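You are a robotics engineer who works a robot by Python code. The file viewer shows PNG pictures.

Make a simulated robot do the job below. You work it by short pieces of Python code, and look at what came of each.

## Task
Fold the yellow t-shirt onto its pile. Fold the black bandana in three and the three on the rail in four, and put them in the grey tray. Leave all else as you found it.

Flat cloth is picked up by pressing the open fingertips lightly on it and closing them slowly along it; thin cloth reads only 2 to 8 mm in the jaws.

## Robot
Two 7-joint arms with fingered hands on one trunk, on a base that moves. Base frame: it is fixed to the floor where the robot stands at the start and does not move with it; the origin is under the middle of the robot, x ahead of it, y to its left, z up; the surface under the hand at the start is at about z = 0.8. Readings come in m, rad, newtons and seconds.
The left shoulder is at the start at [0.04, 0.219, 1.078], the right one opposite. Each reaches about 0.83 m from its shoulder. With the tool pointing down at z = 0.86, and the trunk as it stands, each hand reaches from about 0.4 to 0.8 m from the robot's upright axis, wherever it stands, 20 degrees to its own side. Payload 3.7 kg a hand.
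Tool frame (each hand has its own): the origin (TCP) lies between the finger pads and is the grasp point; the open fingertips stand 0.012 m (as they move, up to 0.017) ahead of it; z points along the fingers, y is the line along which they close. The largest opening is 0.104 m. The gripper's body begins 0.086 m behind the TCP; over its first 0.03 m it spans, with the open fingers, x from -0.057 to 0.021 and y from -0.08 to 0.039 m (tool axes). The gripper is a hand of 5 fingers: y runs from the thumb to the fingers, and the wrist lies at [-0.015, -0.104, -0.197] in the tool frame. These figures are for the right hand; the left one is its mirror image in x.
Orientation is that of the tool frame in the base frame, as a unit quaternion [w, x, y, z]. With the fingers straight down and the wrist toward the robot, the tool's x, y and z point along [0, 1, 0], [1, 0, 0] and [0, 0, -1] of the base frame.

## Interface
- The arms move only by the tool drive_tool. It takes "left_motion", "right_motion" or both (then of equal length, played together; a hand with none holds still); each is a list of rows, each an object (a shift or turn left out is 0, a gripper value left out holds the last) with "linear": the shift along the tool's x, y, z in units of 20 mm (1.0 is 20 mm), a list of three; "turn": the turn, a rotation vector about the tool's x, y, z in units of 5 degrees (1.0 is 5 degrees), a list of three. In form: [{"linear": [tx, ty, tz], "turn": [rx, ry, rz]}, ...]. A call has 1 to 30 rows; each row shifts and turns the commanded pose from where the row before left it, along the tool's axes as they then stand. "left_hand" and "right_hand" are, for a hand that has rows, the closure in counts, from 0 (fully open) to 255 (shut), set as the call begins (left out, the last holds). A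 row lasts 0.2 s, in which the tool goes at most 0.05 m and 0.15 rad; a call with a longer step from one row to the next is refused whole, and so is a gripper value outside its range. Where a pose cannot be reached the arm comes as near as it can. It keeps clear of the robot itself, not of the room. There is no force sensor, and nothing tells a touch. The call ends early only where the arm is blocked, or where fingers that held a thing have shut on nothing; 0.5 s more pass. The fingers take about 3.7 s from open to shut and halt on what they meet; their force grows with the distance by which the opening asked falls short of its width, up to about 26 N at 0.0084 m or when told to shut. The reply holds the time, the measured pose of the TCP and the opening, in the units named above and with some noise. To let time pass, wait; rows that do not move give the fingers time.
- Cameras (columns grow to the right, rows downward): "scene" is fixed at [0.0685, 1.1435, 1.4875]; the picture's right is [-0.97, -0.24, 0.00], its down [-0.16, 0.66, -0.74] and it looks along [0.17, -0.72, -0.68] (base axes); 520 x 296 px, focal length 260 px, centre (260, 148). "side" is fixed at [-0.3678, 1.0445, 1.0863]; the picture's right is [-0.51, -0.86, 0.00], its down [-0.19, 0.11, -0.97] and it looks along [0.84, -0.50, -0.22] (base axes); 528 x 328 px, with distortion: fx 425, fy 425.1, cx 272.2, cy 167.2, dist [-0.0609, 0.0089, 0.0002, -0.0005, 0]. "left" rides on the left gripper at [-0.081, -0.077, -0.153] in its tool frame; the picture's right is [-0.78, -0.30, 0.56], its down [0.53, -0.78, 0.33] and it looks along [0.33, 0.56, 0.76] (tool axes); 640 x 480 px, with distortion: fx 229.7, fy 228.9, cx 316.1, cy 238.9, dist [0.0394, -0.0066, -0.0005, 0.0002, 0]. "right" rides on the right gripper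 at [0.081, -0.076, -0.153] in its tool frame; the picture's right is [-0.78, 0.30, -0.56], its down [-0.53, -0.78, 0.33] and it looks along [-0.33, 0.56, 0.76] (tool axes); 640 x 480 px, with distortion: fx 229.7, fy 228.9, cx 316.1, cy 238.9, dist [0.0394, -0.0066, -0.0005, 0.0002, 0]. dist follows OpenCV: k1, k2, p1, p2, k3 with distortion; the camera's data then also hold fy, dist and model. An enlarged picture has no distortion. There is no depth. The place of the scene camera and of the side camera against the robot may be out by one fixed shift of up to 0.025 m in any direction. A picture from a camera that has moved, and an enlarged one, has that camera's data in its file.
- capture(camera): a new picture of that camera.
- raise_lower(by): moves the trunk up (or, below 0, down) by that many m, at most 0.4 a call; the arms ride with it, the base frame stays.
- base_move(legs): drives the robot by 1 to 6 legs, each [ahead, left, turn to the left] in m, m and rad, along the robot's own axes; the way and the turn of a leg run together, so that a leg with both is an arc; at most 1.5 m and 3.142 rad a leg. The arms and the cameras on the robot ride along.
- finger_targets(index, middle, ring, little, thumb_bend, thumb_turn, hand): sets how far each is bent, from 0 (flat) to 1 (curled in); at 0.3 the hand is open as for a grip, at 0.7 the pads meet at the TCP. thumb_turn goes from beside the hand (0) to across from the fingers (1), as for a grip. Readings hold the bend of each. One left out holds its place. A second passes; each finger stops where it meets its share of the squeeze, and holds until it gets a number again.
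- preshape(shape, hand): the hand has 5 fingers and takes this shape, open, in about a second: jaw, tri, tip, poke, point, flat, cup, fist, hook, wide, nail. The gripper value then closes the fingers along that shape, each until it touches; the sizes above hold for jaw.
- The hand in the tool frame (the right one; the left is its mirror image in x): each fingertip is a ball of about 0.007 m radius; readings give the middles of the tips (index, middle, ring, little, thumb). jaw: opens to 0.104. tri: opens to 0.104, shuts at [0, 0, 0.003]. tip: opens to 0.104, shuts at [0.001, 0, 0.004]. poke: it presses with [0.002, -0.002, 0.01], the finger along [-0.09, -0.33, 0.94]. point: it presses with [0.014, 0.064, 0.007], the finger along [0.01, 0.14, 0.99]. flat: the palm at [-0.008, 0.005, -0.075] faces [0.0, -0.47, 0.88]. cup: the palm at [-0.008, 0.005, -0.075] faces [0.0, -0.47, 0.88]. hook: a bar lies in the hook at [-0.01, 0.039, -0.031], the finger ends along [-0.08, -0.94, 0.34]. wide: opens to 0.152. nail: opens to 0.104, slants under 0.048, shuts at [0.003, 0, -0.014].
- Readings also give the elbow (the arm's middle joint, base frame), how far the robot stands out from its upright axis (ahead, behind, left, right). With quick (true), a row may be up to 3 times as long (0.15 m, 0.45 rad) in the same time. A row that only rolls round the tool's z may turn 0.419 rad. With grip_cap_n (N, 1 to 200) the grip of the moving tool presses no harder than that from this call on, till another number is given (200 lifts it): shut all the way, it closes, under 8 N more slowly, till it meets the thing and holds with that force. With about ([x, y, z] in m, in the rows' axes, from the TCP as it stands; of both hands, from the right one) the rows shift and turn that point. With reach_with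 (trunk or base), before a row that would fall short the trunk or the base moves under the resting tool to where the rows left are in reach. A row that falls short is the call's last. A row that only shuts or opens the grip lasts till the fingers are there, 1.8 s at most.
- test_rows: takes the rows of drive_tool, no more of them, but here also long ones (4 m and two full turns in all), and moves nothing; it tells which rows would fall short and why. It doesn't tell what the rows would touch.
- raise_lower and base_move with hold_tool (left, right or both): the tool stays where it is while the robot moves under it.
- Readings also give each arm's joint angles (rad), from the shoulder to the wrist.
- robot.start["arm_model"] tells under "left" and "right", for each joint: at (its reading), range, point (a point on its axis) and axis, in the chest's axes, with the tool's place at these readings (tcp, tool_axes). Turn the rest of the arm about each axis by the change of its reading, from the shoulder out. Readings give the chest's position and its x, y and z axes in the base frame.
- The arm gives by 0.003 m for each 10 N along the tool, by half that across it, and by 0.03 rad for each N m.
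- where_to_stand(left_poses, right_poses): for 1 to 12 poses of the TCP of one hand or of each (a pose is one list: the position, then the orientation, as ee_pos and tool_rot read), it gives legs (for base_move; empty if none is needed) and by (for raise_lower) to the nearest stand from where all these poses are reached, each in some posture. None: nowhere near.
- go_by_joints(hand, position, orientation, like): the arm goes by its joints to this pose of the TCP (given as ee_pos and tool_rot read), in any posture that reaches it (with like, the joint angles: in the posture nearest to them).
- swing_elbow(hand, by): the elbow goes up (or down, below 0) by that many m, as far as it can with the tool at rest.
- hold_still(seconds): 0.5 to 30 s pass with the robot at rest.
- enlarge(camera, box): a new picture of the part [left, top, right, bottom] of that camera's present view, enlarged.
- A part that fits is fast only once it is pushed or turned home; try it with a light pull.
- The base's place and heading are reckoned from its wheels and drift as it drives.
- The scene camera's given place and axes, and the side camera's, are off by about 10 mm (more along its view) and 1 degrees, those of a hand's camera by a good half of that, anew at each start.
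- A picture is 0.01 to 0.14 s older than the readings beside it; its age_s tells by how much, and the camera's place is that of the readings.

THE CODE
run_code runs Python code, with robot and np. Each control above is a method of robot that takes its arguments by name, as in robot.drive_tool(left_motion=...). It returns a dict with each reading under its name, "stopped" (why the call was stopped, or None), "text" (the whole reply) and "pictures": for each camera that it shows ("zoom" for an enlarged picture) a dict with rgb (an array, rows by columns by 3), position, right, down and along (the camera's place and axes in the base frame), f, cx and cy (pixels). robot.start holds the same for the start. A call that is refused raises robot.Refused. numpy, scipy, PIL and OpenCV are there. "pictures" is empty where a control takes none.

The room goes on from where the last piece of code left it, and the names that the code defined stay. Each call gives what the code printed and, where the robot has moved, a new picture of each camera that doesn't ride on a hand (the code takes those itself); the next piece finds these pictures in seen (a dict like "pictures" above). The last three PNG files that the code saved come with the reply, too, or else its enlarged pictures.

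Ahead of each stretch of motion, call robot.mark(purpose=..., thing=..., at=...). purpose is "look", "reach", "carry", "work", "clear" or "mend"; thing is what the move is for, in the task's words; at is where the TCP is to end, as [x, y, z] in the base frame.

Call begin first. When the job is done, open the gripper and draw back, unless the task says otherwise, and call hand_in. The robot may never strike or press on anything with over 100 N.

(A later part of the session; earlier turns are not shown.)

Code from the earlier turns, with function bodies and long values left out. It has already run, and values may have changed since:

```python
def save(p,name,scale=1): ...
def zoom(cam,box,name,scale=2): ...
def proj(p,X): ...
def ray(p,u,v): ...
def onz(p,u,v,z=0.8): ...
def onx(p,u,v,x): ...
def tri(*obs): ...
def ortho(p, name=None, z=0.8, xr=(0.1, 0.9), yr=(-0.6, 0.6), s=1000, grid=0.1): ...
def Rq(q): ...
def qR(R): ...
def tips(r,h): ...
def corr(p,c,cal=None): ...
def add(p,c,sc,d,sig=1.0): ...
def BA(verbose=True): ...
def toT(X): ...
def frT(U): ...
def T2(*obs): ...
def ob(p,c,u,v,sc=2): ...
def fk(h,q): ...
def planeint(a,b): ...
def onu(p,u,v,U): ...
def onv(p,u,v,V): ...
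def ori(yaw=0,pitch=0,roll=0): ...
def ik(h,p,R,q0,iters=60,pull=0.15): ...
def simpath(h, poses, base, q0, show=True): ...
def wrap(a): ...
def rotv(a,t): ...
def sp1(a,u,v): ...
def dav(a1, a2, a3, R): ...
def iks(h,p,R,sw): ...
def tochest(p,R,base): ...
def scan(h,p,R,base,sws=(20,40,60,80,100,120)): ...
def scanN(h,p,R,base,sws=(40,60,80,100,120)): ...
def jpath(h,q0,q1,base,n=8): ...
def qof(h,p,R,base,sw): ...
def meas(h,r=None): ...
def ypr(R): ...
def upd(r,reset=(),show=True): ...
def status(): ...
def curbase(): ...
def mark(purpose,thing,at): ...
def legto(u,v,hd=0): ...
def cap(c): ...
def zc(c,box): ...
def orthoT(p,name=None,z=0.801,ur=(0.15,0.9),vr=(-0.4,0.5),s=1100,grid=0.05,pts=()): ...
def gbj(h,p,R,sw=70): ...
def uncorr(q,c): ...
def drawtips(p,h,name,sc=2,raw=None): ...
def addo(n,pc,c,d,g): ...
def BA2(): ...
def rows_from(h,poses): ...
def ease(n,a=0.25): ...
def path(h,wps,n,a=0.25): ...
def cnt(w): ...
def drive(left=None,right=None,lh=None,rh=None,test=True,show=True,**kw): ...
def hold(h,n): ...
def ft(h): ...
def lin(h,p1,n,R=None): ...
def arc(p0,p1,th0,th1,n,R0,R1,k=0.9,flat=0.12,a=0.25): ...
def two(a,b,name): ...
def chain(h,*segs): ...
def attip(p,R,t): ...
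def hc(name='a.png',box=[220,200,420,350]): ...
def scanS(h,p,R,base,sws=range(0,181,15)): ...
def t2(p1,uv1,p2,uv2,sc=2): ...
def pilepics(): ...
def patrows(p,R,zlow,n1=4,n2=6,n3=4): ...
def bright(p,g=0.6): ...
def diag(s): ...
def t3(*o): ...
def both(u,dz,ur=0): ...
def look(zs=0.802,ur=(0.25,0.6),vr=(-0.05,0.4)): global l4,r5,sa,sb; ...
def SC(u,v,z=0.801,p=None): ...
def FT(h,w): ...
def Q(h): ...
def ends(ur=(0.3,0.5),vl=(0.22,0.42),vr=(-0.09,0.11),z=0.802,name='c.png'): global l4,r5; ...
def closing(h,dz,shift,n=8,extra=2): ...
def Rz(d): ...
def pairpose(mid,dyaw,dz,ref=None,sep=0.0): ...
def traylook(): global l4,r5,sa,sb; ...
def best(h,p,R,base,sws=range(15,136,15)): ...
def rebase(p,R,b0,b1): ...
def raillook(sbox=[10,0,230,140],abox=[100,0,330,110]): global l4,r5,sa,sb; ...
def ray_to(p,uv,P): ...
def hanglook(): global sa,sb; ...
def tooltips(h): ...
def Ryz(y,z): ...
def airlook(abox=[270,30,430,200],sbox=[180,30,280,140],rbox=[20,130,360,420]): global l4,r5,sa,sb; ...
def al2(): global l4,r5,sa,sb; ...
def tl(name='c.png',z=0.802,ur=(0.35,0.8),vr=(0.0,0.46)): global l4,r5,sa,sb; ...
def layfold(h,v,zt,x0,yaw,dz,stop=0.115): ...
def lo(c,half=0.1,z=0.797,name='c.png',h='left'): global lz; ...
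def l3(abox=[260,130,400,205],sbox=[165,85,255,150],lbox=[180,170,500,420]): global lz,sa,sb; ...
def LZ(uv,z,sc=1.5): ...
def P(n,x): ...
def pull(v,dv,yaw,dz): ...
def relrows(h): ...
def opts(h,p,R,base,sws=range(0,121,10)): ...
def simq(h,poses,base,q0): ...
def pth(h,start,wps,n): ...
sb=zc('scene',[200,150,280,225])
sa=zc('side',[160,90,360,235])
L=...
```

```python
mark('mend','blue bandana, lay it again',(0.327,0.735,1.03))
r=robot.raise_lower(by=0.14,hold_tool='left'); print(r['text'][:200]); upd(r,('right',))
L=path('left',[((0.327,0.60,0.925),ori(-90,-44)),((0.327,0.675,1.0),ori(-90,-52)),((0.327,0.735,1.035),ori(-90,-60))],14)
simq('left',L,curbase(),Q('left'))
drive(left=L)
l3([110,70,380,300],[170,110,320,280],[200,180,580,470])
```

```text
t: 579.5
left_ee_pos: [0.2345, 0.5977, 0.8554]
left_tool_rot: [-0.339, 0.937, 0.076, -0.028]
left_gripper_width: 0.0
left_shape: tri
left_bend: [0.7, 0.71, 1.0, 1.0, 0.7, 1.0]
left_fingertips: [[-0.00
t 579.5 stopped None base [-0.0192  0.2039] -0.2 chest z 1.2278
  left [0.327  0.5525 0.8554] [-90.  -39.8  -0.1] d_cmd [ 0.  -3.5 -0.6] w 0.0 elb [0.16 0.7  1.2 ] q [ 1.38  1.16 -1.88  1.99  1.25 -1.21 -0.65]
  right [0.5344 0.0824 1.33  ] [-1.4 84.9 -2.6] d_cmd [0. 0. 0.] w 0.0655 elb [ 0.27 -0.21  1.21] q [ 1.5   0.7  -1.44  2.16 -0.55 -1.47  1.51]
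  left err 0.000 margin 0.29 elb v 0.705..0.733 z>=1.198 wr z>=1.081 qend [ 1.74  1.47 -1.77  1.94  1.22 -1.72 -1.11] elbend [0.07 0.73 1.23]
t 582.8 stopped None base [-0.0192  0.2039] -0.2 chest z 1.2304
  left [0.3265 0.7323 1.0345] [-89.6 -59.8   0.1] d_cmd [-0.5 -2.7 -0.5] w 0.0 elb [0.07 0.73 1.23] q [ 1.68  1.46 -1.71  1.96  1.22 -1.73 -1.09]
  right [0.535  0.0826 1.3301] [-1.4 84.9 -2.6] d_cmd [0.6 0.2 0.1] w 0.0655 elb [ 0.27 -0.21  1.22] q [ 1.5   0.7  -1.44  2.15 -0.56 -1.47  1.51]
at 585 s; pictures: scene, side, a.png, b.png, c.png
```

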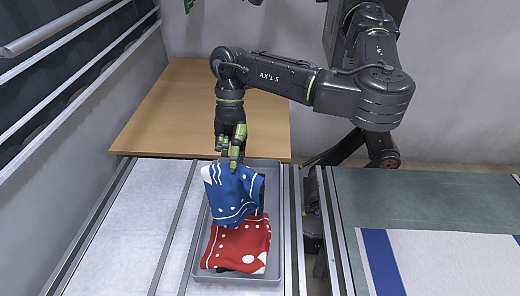

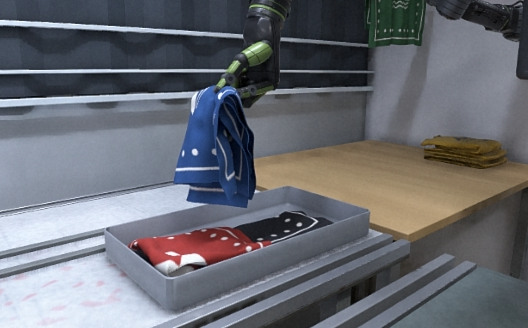

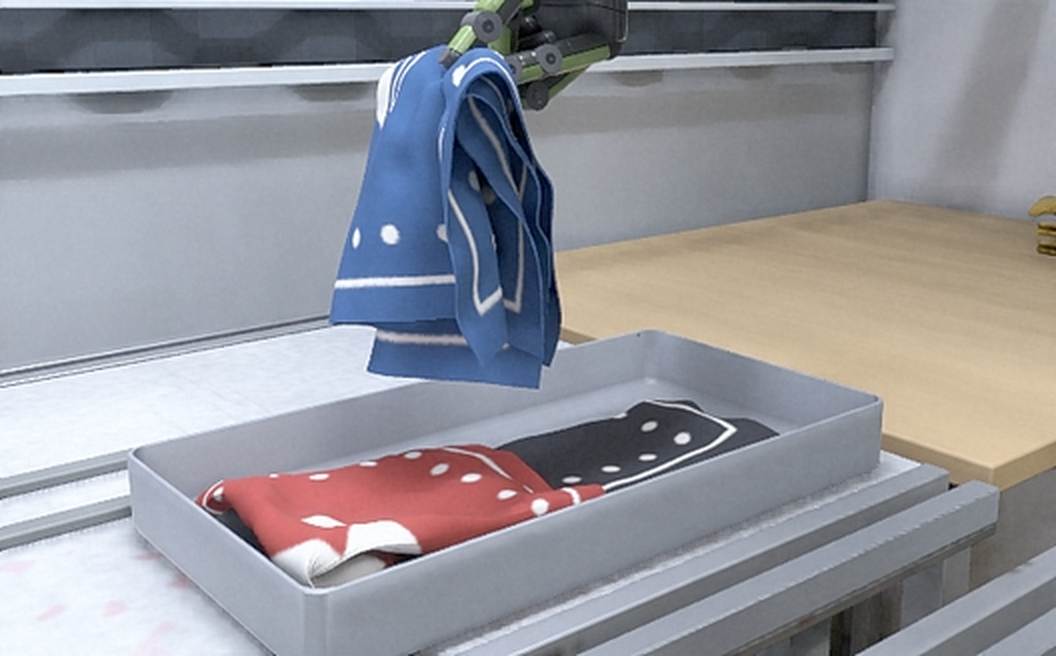

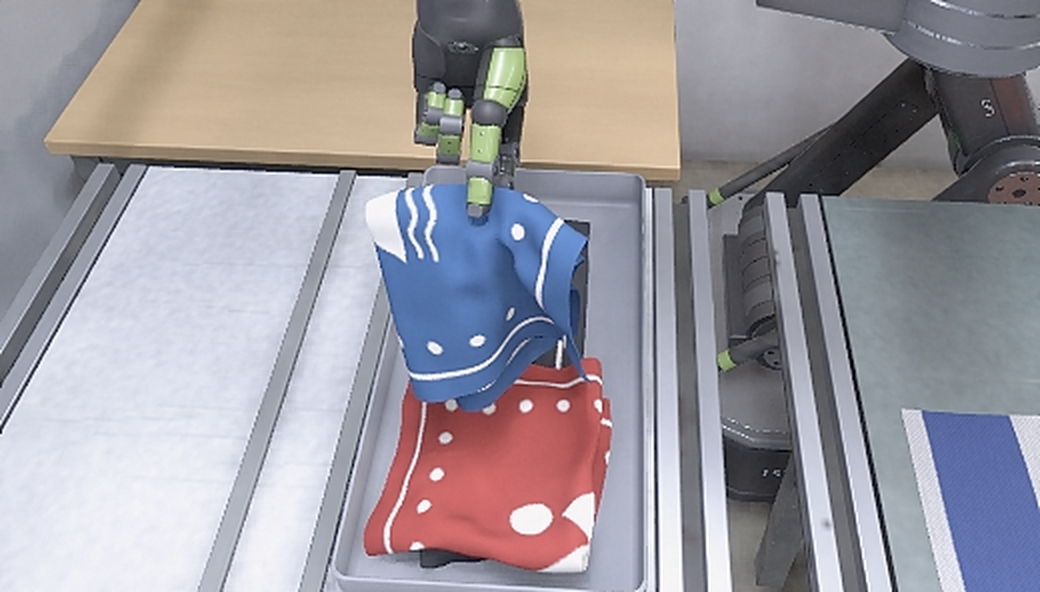

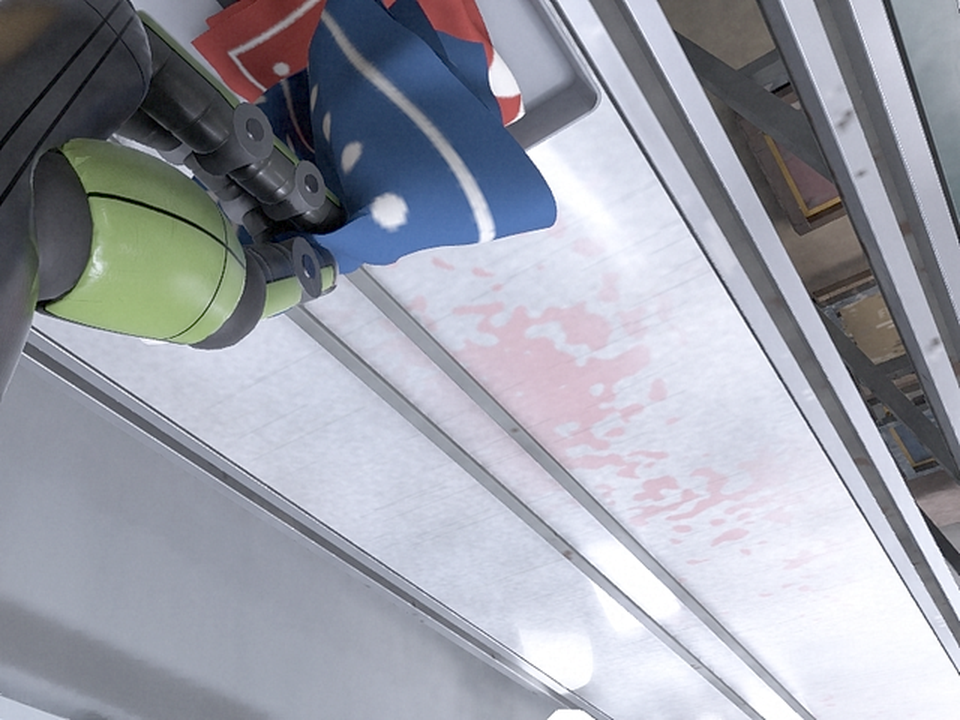

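```python
for n,a,b_ in [('c1',(585,380),(485,365)),('far bottom top-half',(416,401),(331,322)),('far bottom low-half',(465,408),(368,371)),('far top',(368,205),(382,80)),('ridge near',(586,238),(490,70))]:
    P(n,t2(sb,a,sa,b_))
sb=zc('scene',[195,145,285,230]); save(bright(sb,0.7),'b.png',2)
sa=zc('side',[130,75,330,225]); save(bright(sa,0.7),'a.png',2)
l4=cap('left'); save(bright(l4,0.7),'c.png',1.5)
```

```text
c1 [0.2666 0.7683 0.9085] [0.0003 0.0003]
far bottom top-half [0.3814 0.7907 0.9086] [0.0013 0.0013]
far bottom low-half [0.3507 0.7845 0.8883] [0.0007 0.0007]
far top [0.4111 0.732  1.0362] [0.0038 0.0038]
ridge near [0.2693 0.7586 1.0487] [0.0024 0.0024]
at 586 s; pictures: b.png, a.png, c.png
```

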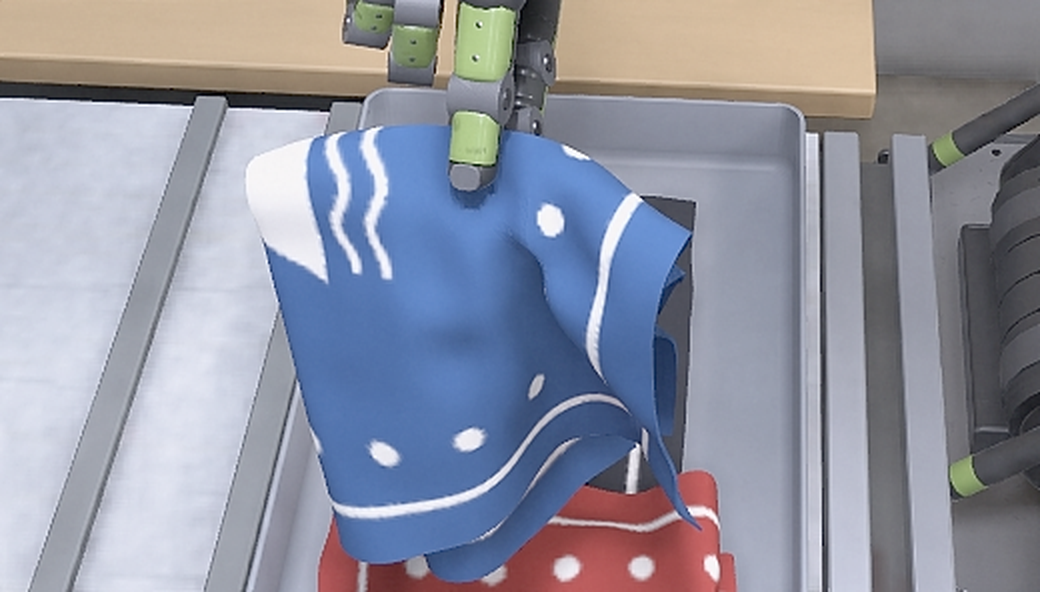

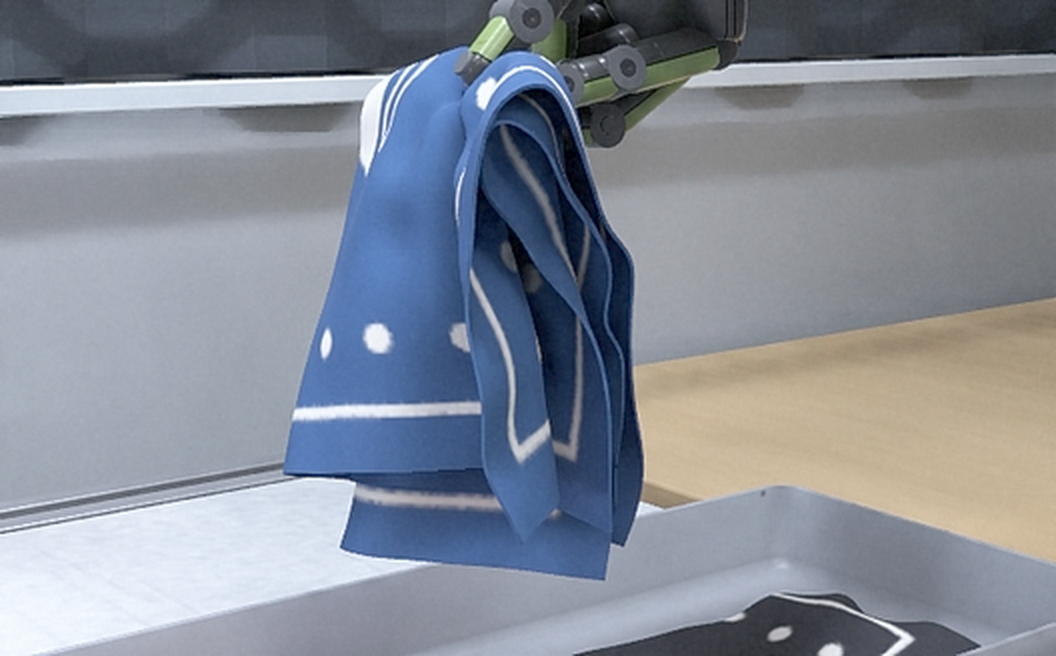

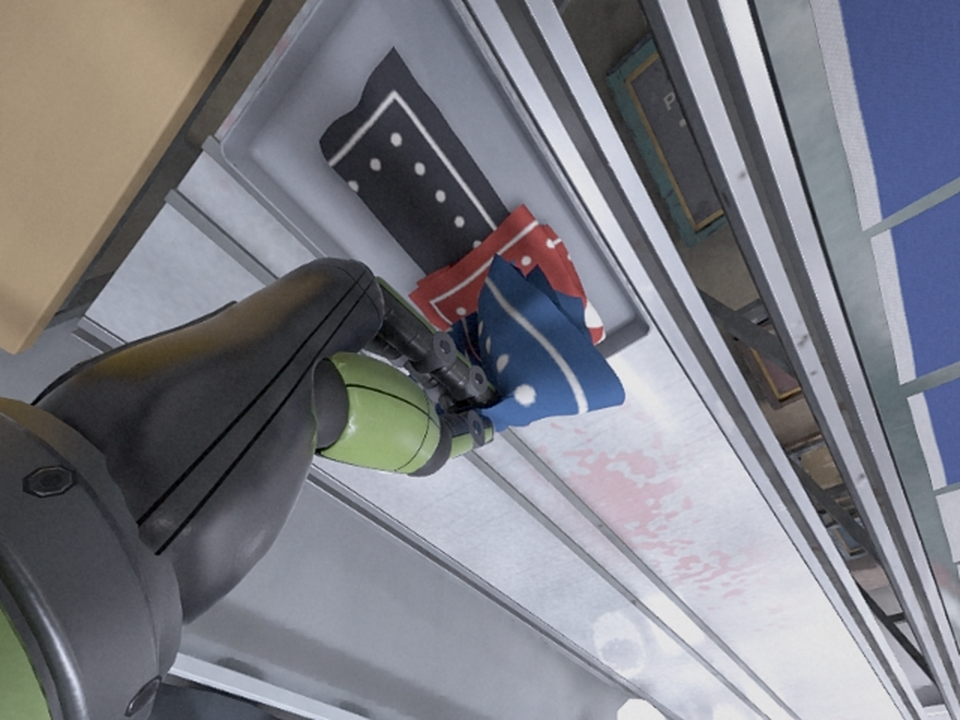

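```python
P('ring pip',t2(sb,(412,62),sa,(608,125))); P('idx pip',t2(sb,(535,62),sa,(627,66))); P('thumb tip',t2(sb,(470,175),sa,(470,64))); print(ft('left'),meas('left')[0])
P('low near corner',t2(sb,(668,432),sa,(606,579)))
```

```text
ring pip [0.3688 0.6608 1.0232] [0.0025 0.0025]
idx pip [0.3223 0.6857 1.0485] [0.0005 0.0005]
thumb tip [0.3366 0.7394 1.0505] [0.0003 0.0003]
[[0.3183 0.7349 1.032 ]
 [0.3358 0.735  1.0299]
 [0.3523 0.6771 1.0711]
 [0.3638 0.675  1.0745]
 [0.3285 0.7419 1.0414]] [0.32648427 0.7323217  1.0345    ]
low near corner [0.277  0.7246 0.8863] [0.005 0.005]
at 586 s; pictures: none, as the robot has not moved
```

```python
RP=ori(-90,-61)
L=path('left',[((0.323,0.728,0.990),RP),((0.322,0.695,0.960),RP),((0.322,0.640,0.922),RP),((0.322,0.585,0.886),RP),((0.322,0.553,0.868),ori(-90,-60))],18)
simq('left',L,curbase(),Q('left'))
mark('carry','blue bandana into the grey tray',L[-1][0])
drive(left=L)
l3([170,140,380,275],[195,140,295,235],[200,100,580,390])
```

```text
left err 0.000 margin 0.31 elb v 0.670..0.734 z>=1.177 wr z>=1.057 qend [ 1.32  0.96 -1.88  2.    1.04 -1.54 -0.39] elbend [0.21 0.67 1.18]
t 589.8 stopped None base [-0.0192  0.2039] -0.2 chest z 1.2293
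  left [0.3222 0.55   0.8681] [-90.2 -59.8  -0.5] d_cmd [ 0.2 -3.   0.1] w 0.0 elb [0.21 0.67 1.18] q [ 1.36  0.95 -1.92  2.01  1.06 -1.54 -0.37]
  right [0.5353 0.082  1.3301] [-2.6 85.1 -1.4] d_cmd [ 0.9 -0.5  0.1] w 0.0655 elb [ 0.27 -0.21  1.22] q [ 1.5   0.7  -1.44  2.15 -0.55 -1.47  1.51]
at 592 s; pictures: scene, side, a.png, b.png, c.png
```

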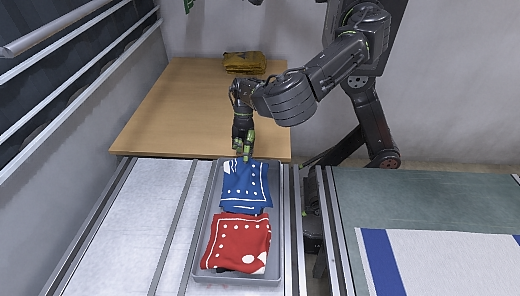

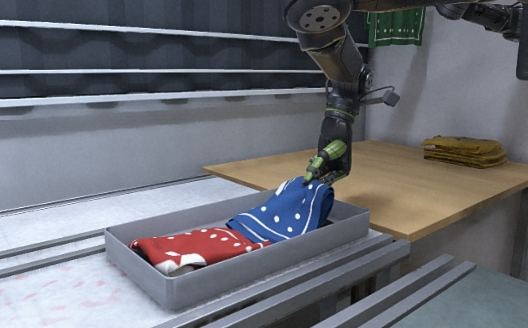

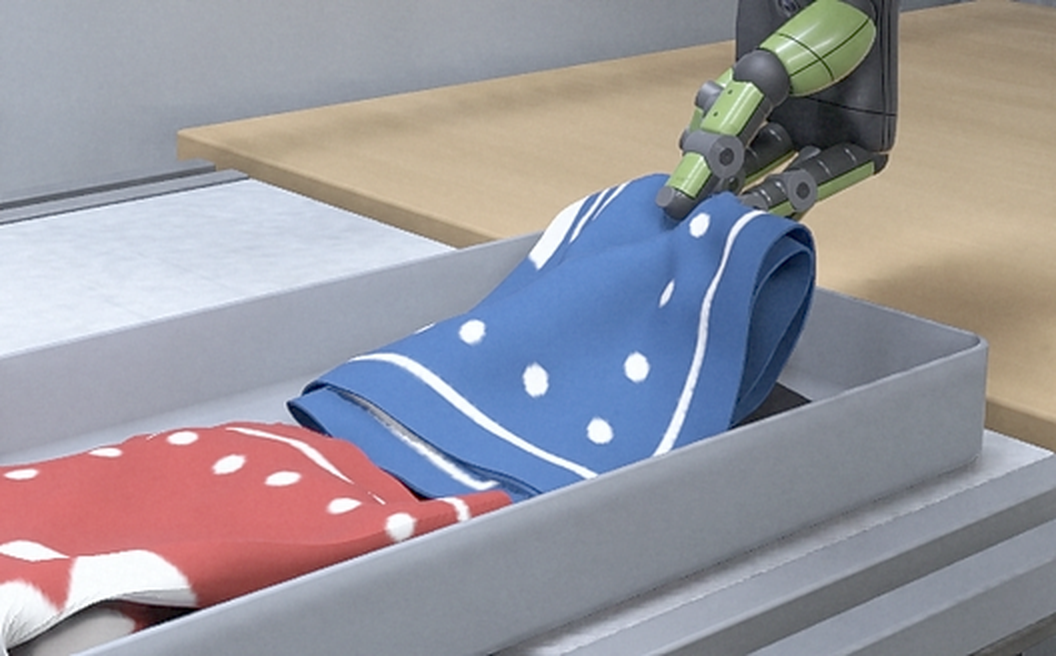

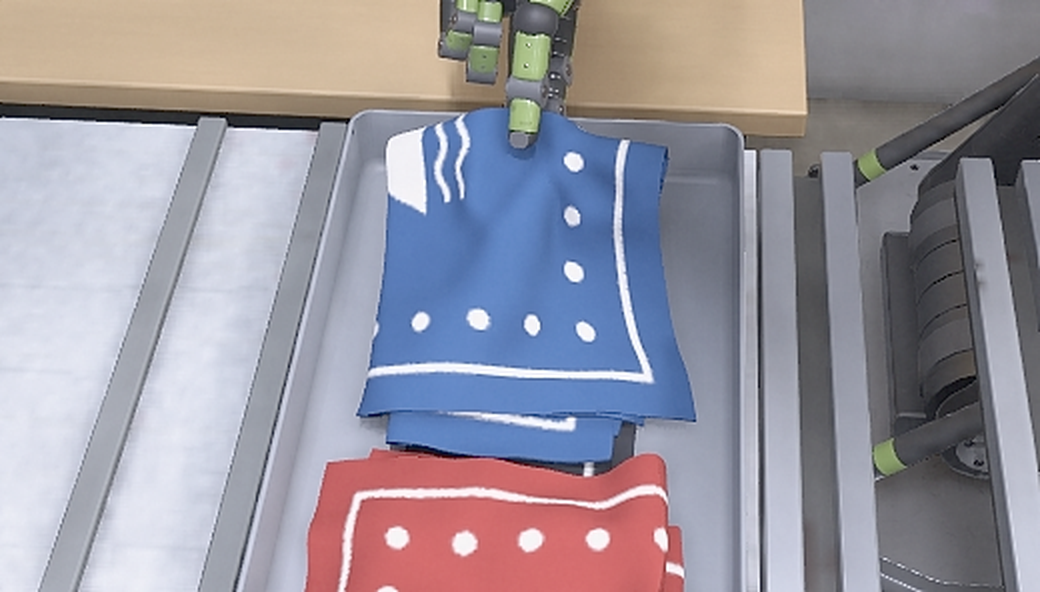

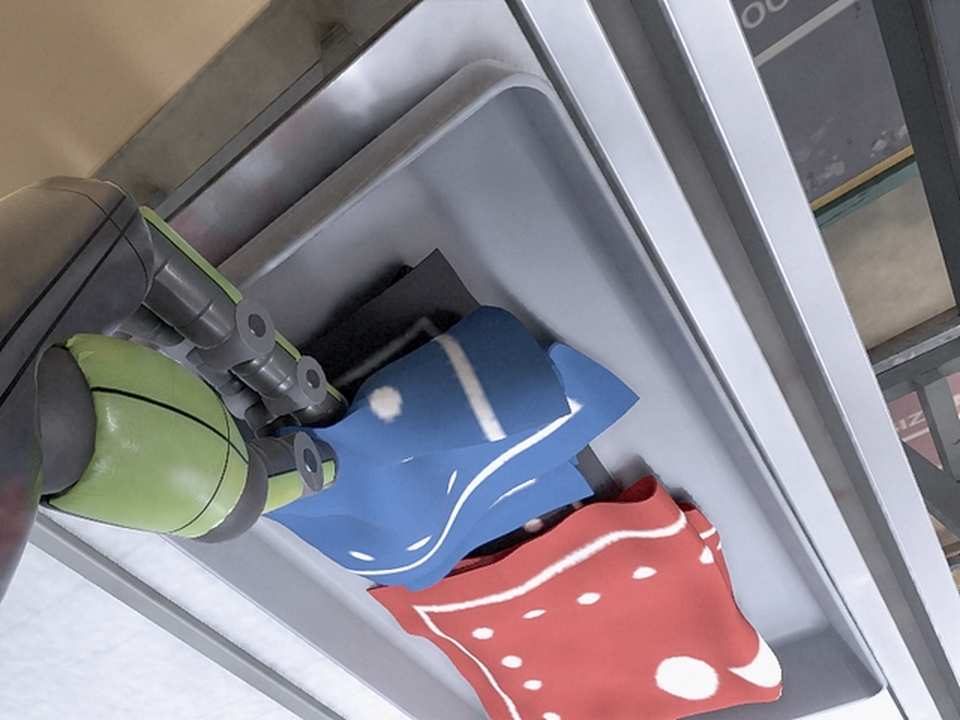

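```python
for n,uv,z in [('L1 near',(695,420),0.812),('L1 far',(360,415),0.82),('L3 near',(612,460),0.822),('L3 far',(388,440),0.822),('L2 near',(642,425),0.82)]: print(n,SC(*uv,z=z).round(3))
sb=zc('scene',[212,185,278,222]); save(bright(sb,0.7),'b.png',2)
sa=zc('side',[218,200,298,250]); save(bright(sa,0.7),'a.png',2)
lz=zc('left',[290,190,470,350]); save(bright(lz,0.6),'c.png',1.5)
```

```text
L1 near [0.243 0.669 0.812]
L1 far [0.401 0.682 0.82 ]
L3 near [0.28  0.7   0.822]
L3 far [0.385 0.696 0.822]
L2 near [0.268 0.678 0.82 ]
at 592 s; pictures: b.png, a.png, c.png
```

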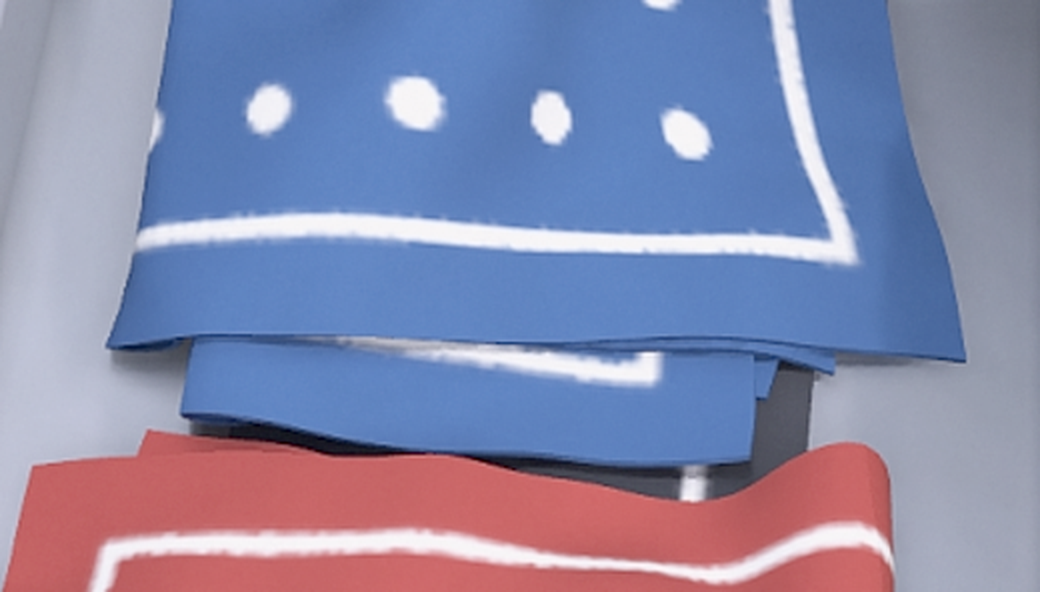

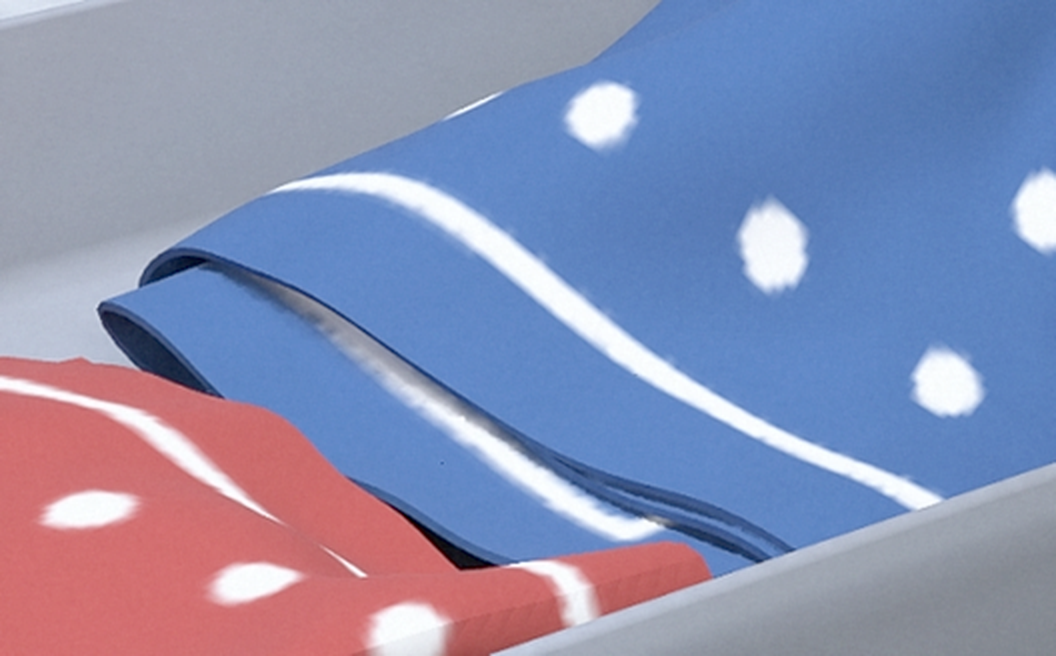

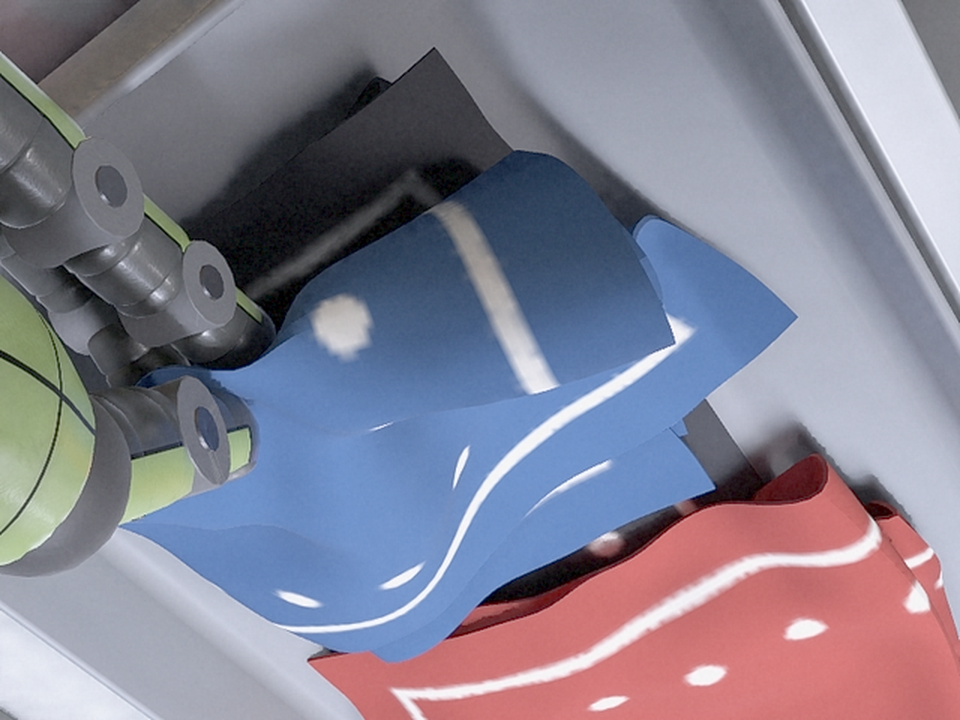

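```python
L=path('left',[((0.322,0.60,0.925),ori(-90,-48)),((0.320,0.67,0.995),ori(-90,-28)),((0.318,0.715,1.02),ori(-90,-14))],14)
simq('left',L,curbase(),Q('left'))
mark('mend','blue bandana, lay it again',L[-1][0])
drive(left=L)
robot.hold_still(seconds=1.0) if False else None
l3([130,75,330,235],[195,145,285,235],[200,120,560,400])
```

```text
left err 0.000 margin 0.40 elb v 0.675..0.736 z>=1.186 wr z>=1.065 qend [ 1.65  1.57 -1.64  1.52  1.97 -1.6  -1.6 ] elbend [0.04 0.74 1.23]
t 595.0 stopped None base [-0.0192  0.2039] -0.2 chest z 1.2292
  left [0.3181 0.7126 1.0193] [-90.1 -13.8  -0. ] d_cmd [ 0.1 -2.4 -0.7] w 0.0 elb [0.04 0.74 1.23] q [ 1.61  1.57 -1.58  1.54  1.97 -1.6  -1.58]
  right [0.5351 0.0827 1.33  ] [-2.6 85.1 -1.4] d_cmd [0.8 0.3 0. ] w 0.0655 elb [ 0.27 -0.21  1.21] q [ 1.5   0.7  -1.44  2.15 -0.55 -1.47  1.51]
at 597 s; pictures: scene, side, a.png, b.png, c.png
```

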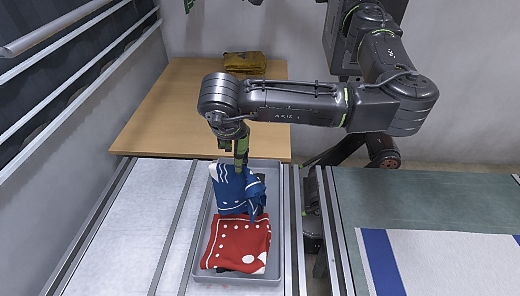

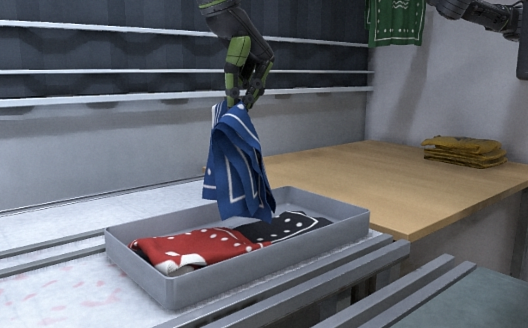

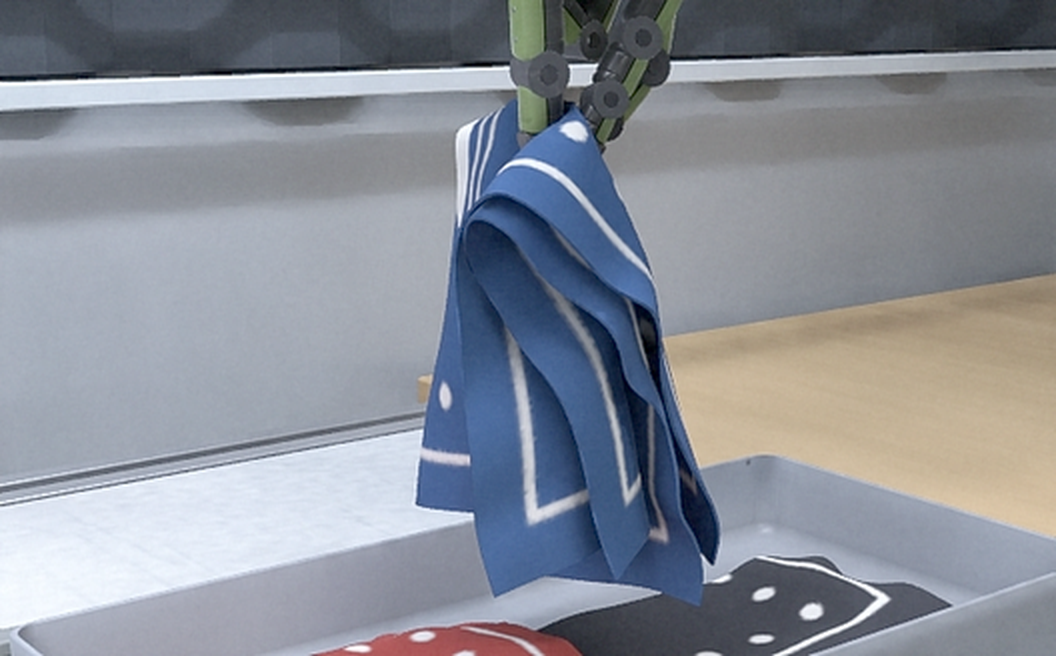

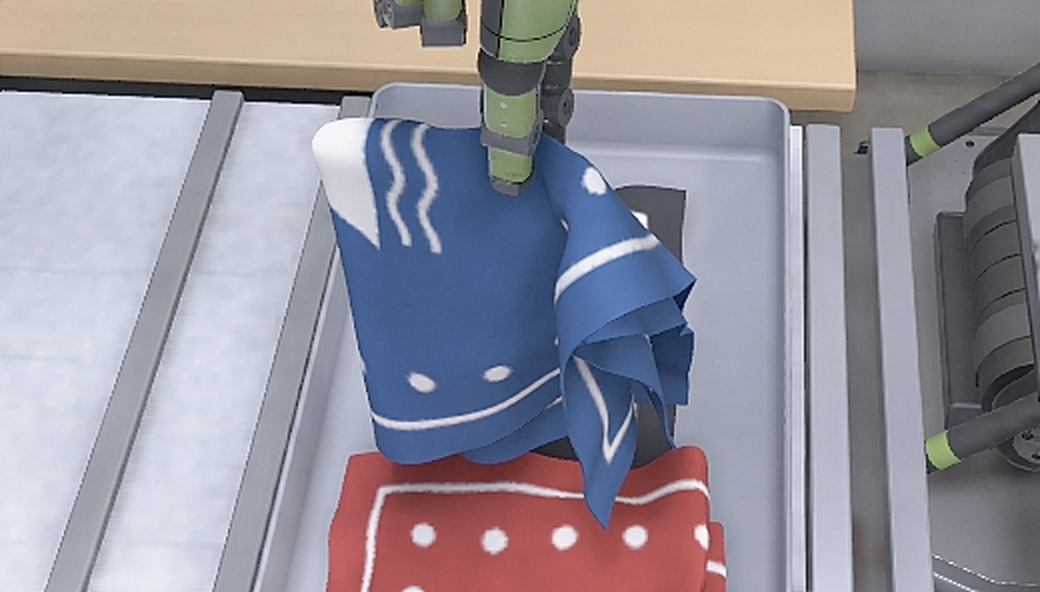

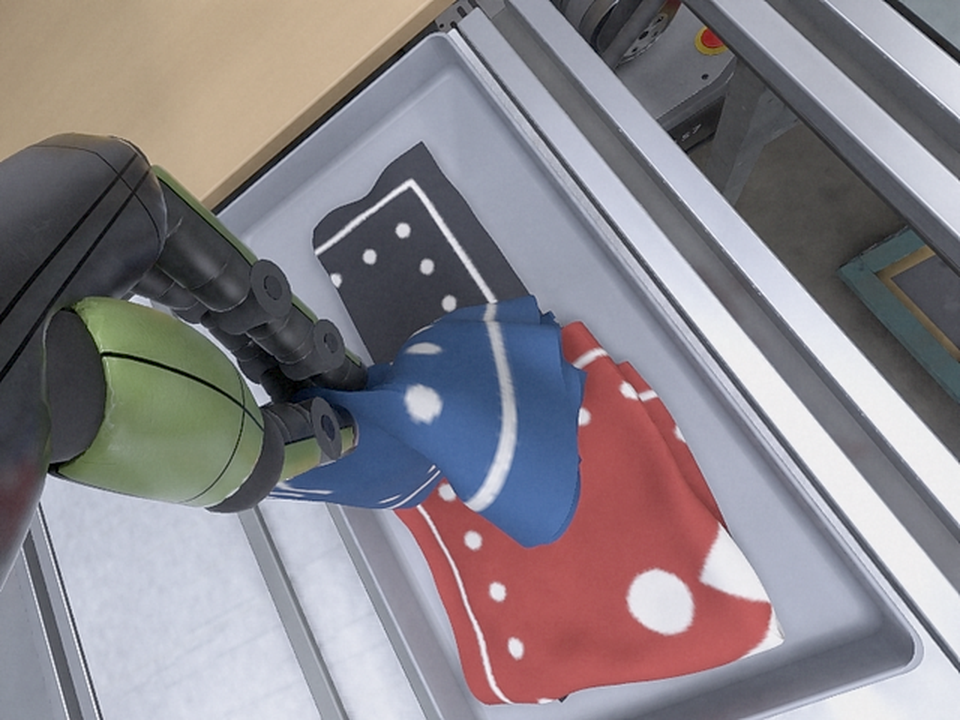

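```python
for n,a,b_ in [('c1',(607,528),(496,596)),('c2',(672,452),(618,580)),('c3',(686,402),(700,605)),('top far',(385,460),(417,505)),('vertex',(316,140),(460,130)),('ridge near',(570,350),(470,215))]:
    P(n,t2(sb,a,sa,b_))
print('bulge',SC(490,462,z=0.86).round(3))
L=path('left',[((0.318,0.715,1.015),ori(-90,8))],6)
simq('left',L,curbase(),Q('left'))
drive(left=L)
l3([130,75,330,235],[195,145,285,235],[200,120,560,400])
```

```text
c1 [0.2932 0.7635 0.8682] [0.0003 0.0003]
c2 [0.2694 0.7293 0.8723] [0.0008 0.0008]
c3 [0.2653 0.6946 0.856 ] [0.0006 0.0006]
top far [0.3834 0.742  0.8748] [0.001 0.001]
vertex [0.4003 0.705  1.02  ] [0.0007 0.0007]
ridge near [0.3012 0.7694 0.9997] [0.0038 0.0038]
bulge [0.344 0.732 0.86 ]
  left err 0.000 margin 0.29 elb v 0.735..0.738 z>=1.228 wr z>=1.196 qend [ 1.52  1.5  -1.64  1.18  2.36 -1.71 -1.88] elbend [0.06 0.74 1.23]
t 598.6 stopped None base [-0.0192  0.2039] -0.2 chest z 1.2292
  left [0.3179 0.7126 1.0143] [-90.1   8.1   0.3] d_cmd [-0.1 -2.4 -0.7] w 0.0 elb [0.06 0.74 1.23] q [ 1.51  1.51 -1.61  1.21  2.36 -1.7  -1.86]
  right [0.5349 0.0823 1.3301] [-1.9 85.  -1.9] d_cmd [ 0.6 -0.1  0.1] w 0.0655 elb [ 0.27 -0.21  1.22] q [ 1.5   0.7  -1.44  2.15 -0.55 -1.47  1.51]
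at 601 s; pictures: scene, side, a.png, b.png, c.png
```

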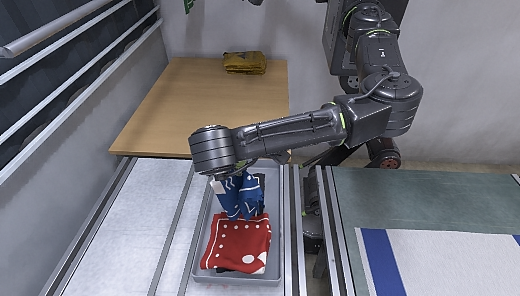

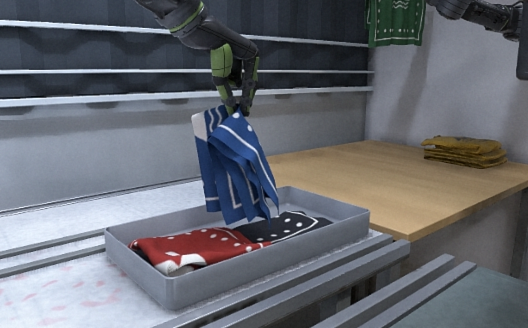

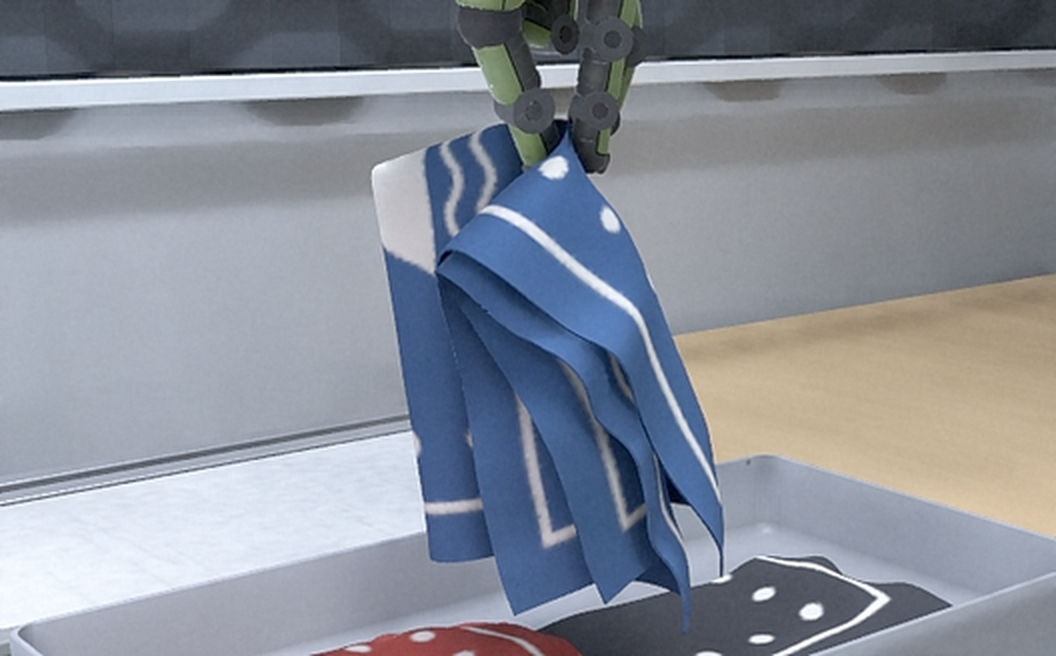

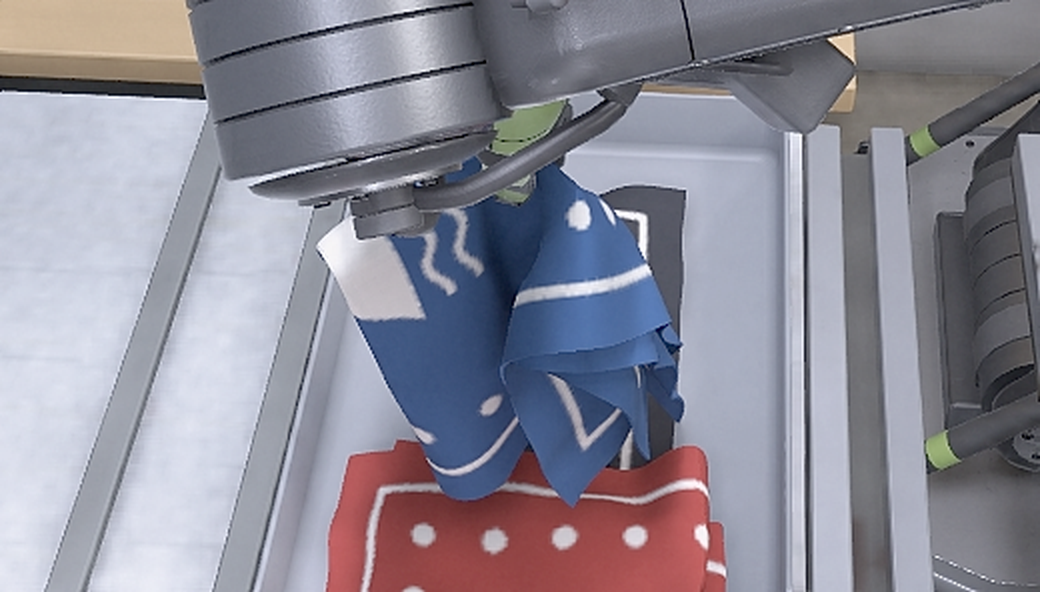

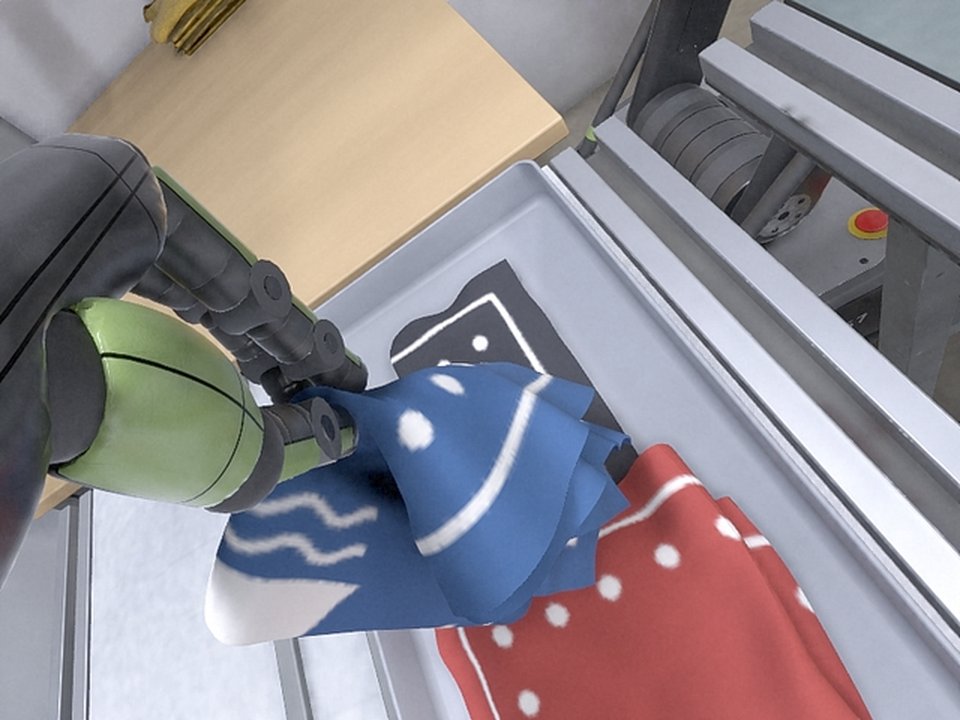

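```python
L=path('left',[((0.318,0.735,1.008),ori(-90,4)),((0.318,0.727,0.982),ori(-90,-1)),((0.319,0.70,0.96),ori(-90,-14)),((0.321,0.645,0.926),ori(-90,-40)),((0.322,0.588,0.888),ori(-90,-57)),((0.322,0.553,0.868),ori(-90,-60))],24,a=0.2)
simq('left',L,curbase(),Q('left'))
mark('carry','blue bandana into the grey tray',L[-1][0])
drive(left=L)
l3([170,140,380,275],[195,140,295,235],[200,100,580,390])
```

```text
left err 0.000 margin 0.28 elb v 0.670..0.737 z>=1.174 wr z>=1.057 qend [ 1.31  0.97 -1.86  2.    1.03 -1.55 -0.4 ] elbend [0.21 0.67 1.17]
t 606.7 stopped None base [-0.0192  0.2039] -0.2 chest z 1.2297
  left [0.3224 0.5509 0.867 ] [-90.  -59.7   0.1] d_cmd [ 0.4 -2.1 -1. ] w 0.0 elb [0.21 0.67 1.18] q [ 1.37  0.95 -1.94  2.01  1.06 -1.52 -0.38]
  right [0.5352 0.0817 1.33  ] [-1.9 85.  -1.9] d_cmd [ 0.9 -0.8  0. ] w 0.0655 elb [ 0.27 -0.21  1.22] q [ 1.5   0.7  -1.44  2.15 -0.55 -1.47  1.51]
at 607 s; pictures: scene, side, a.png, b.png, c.png
```

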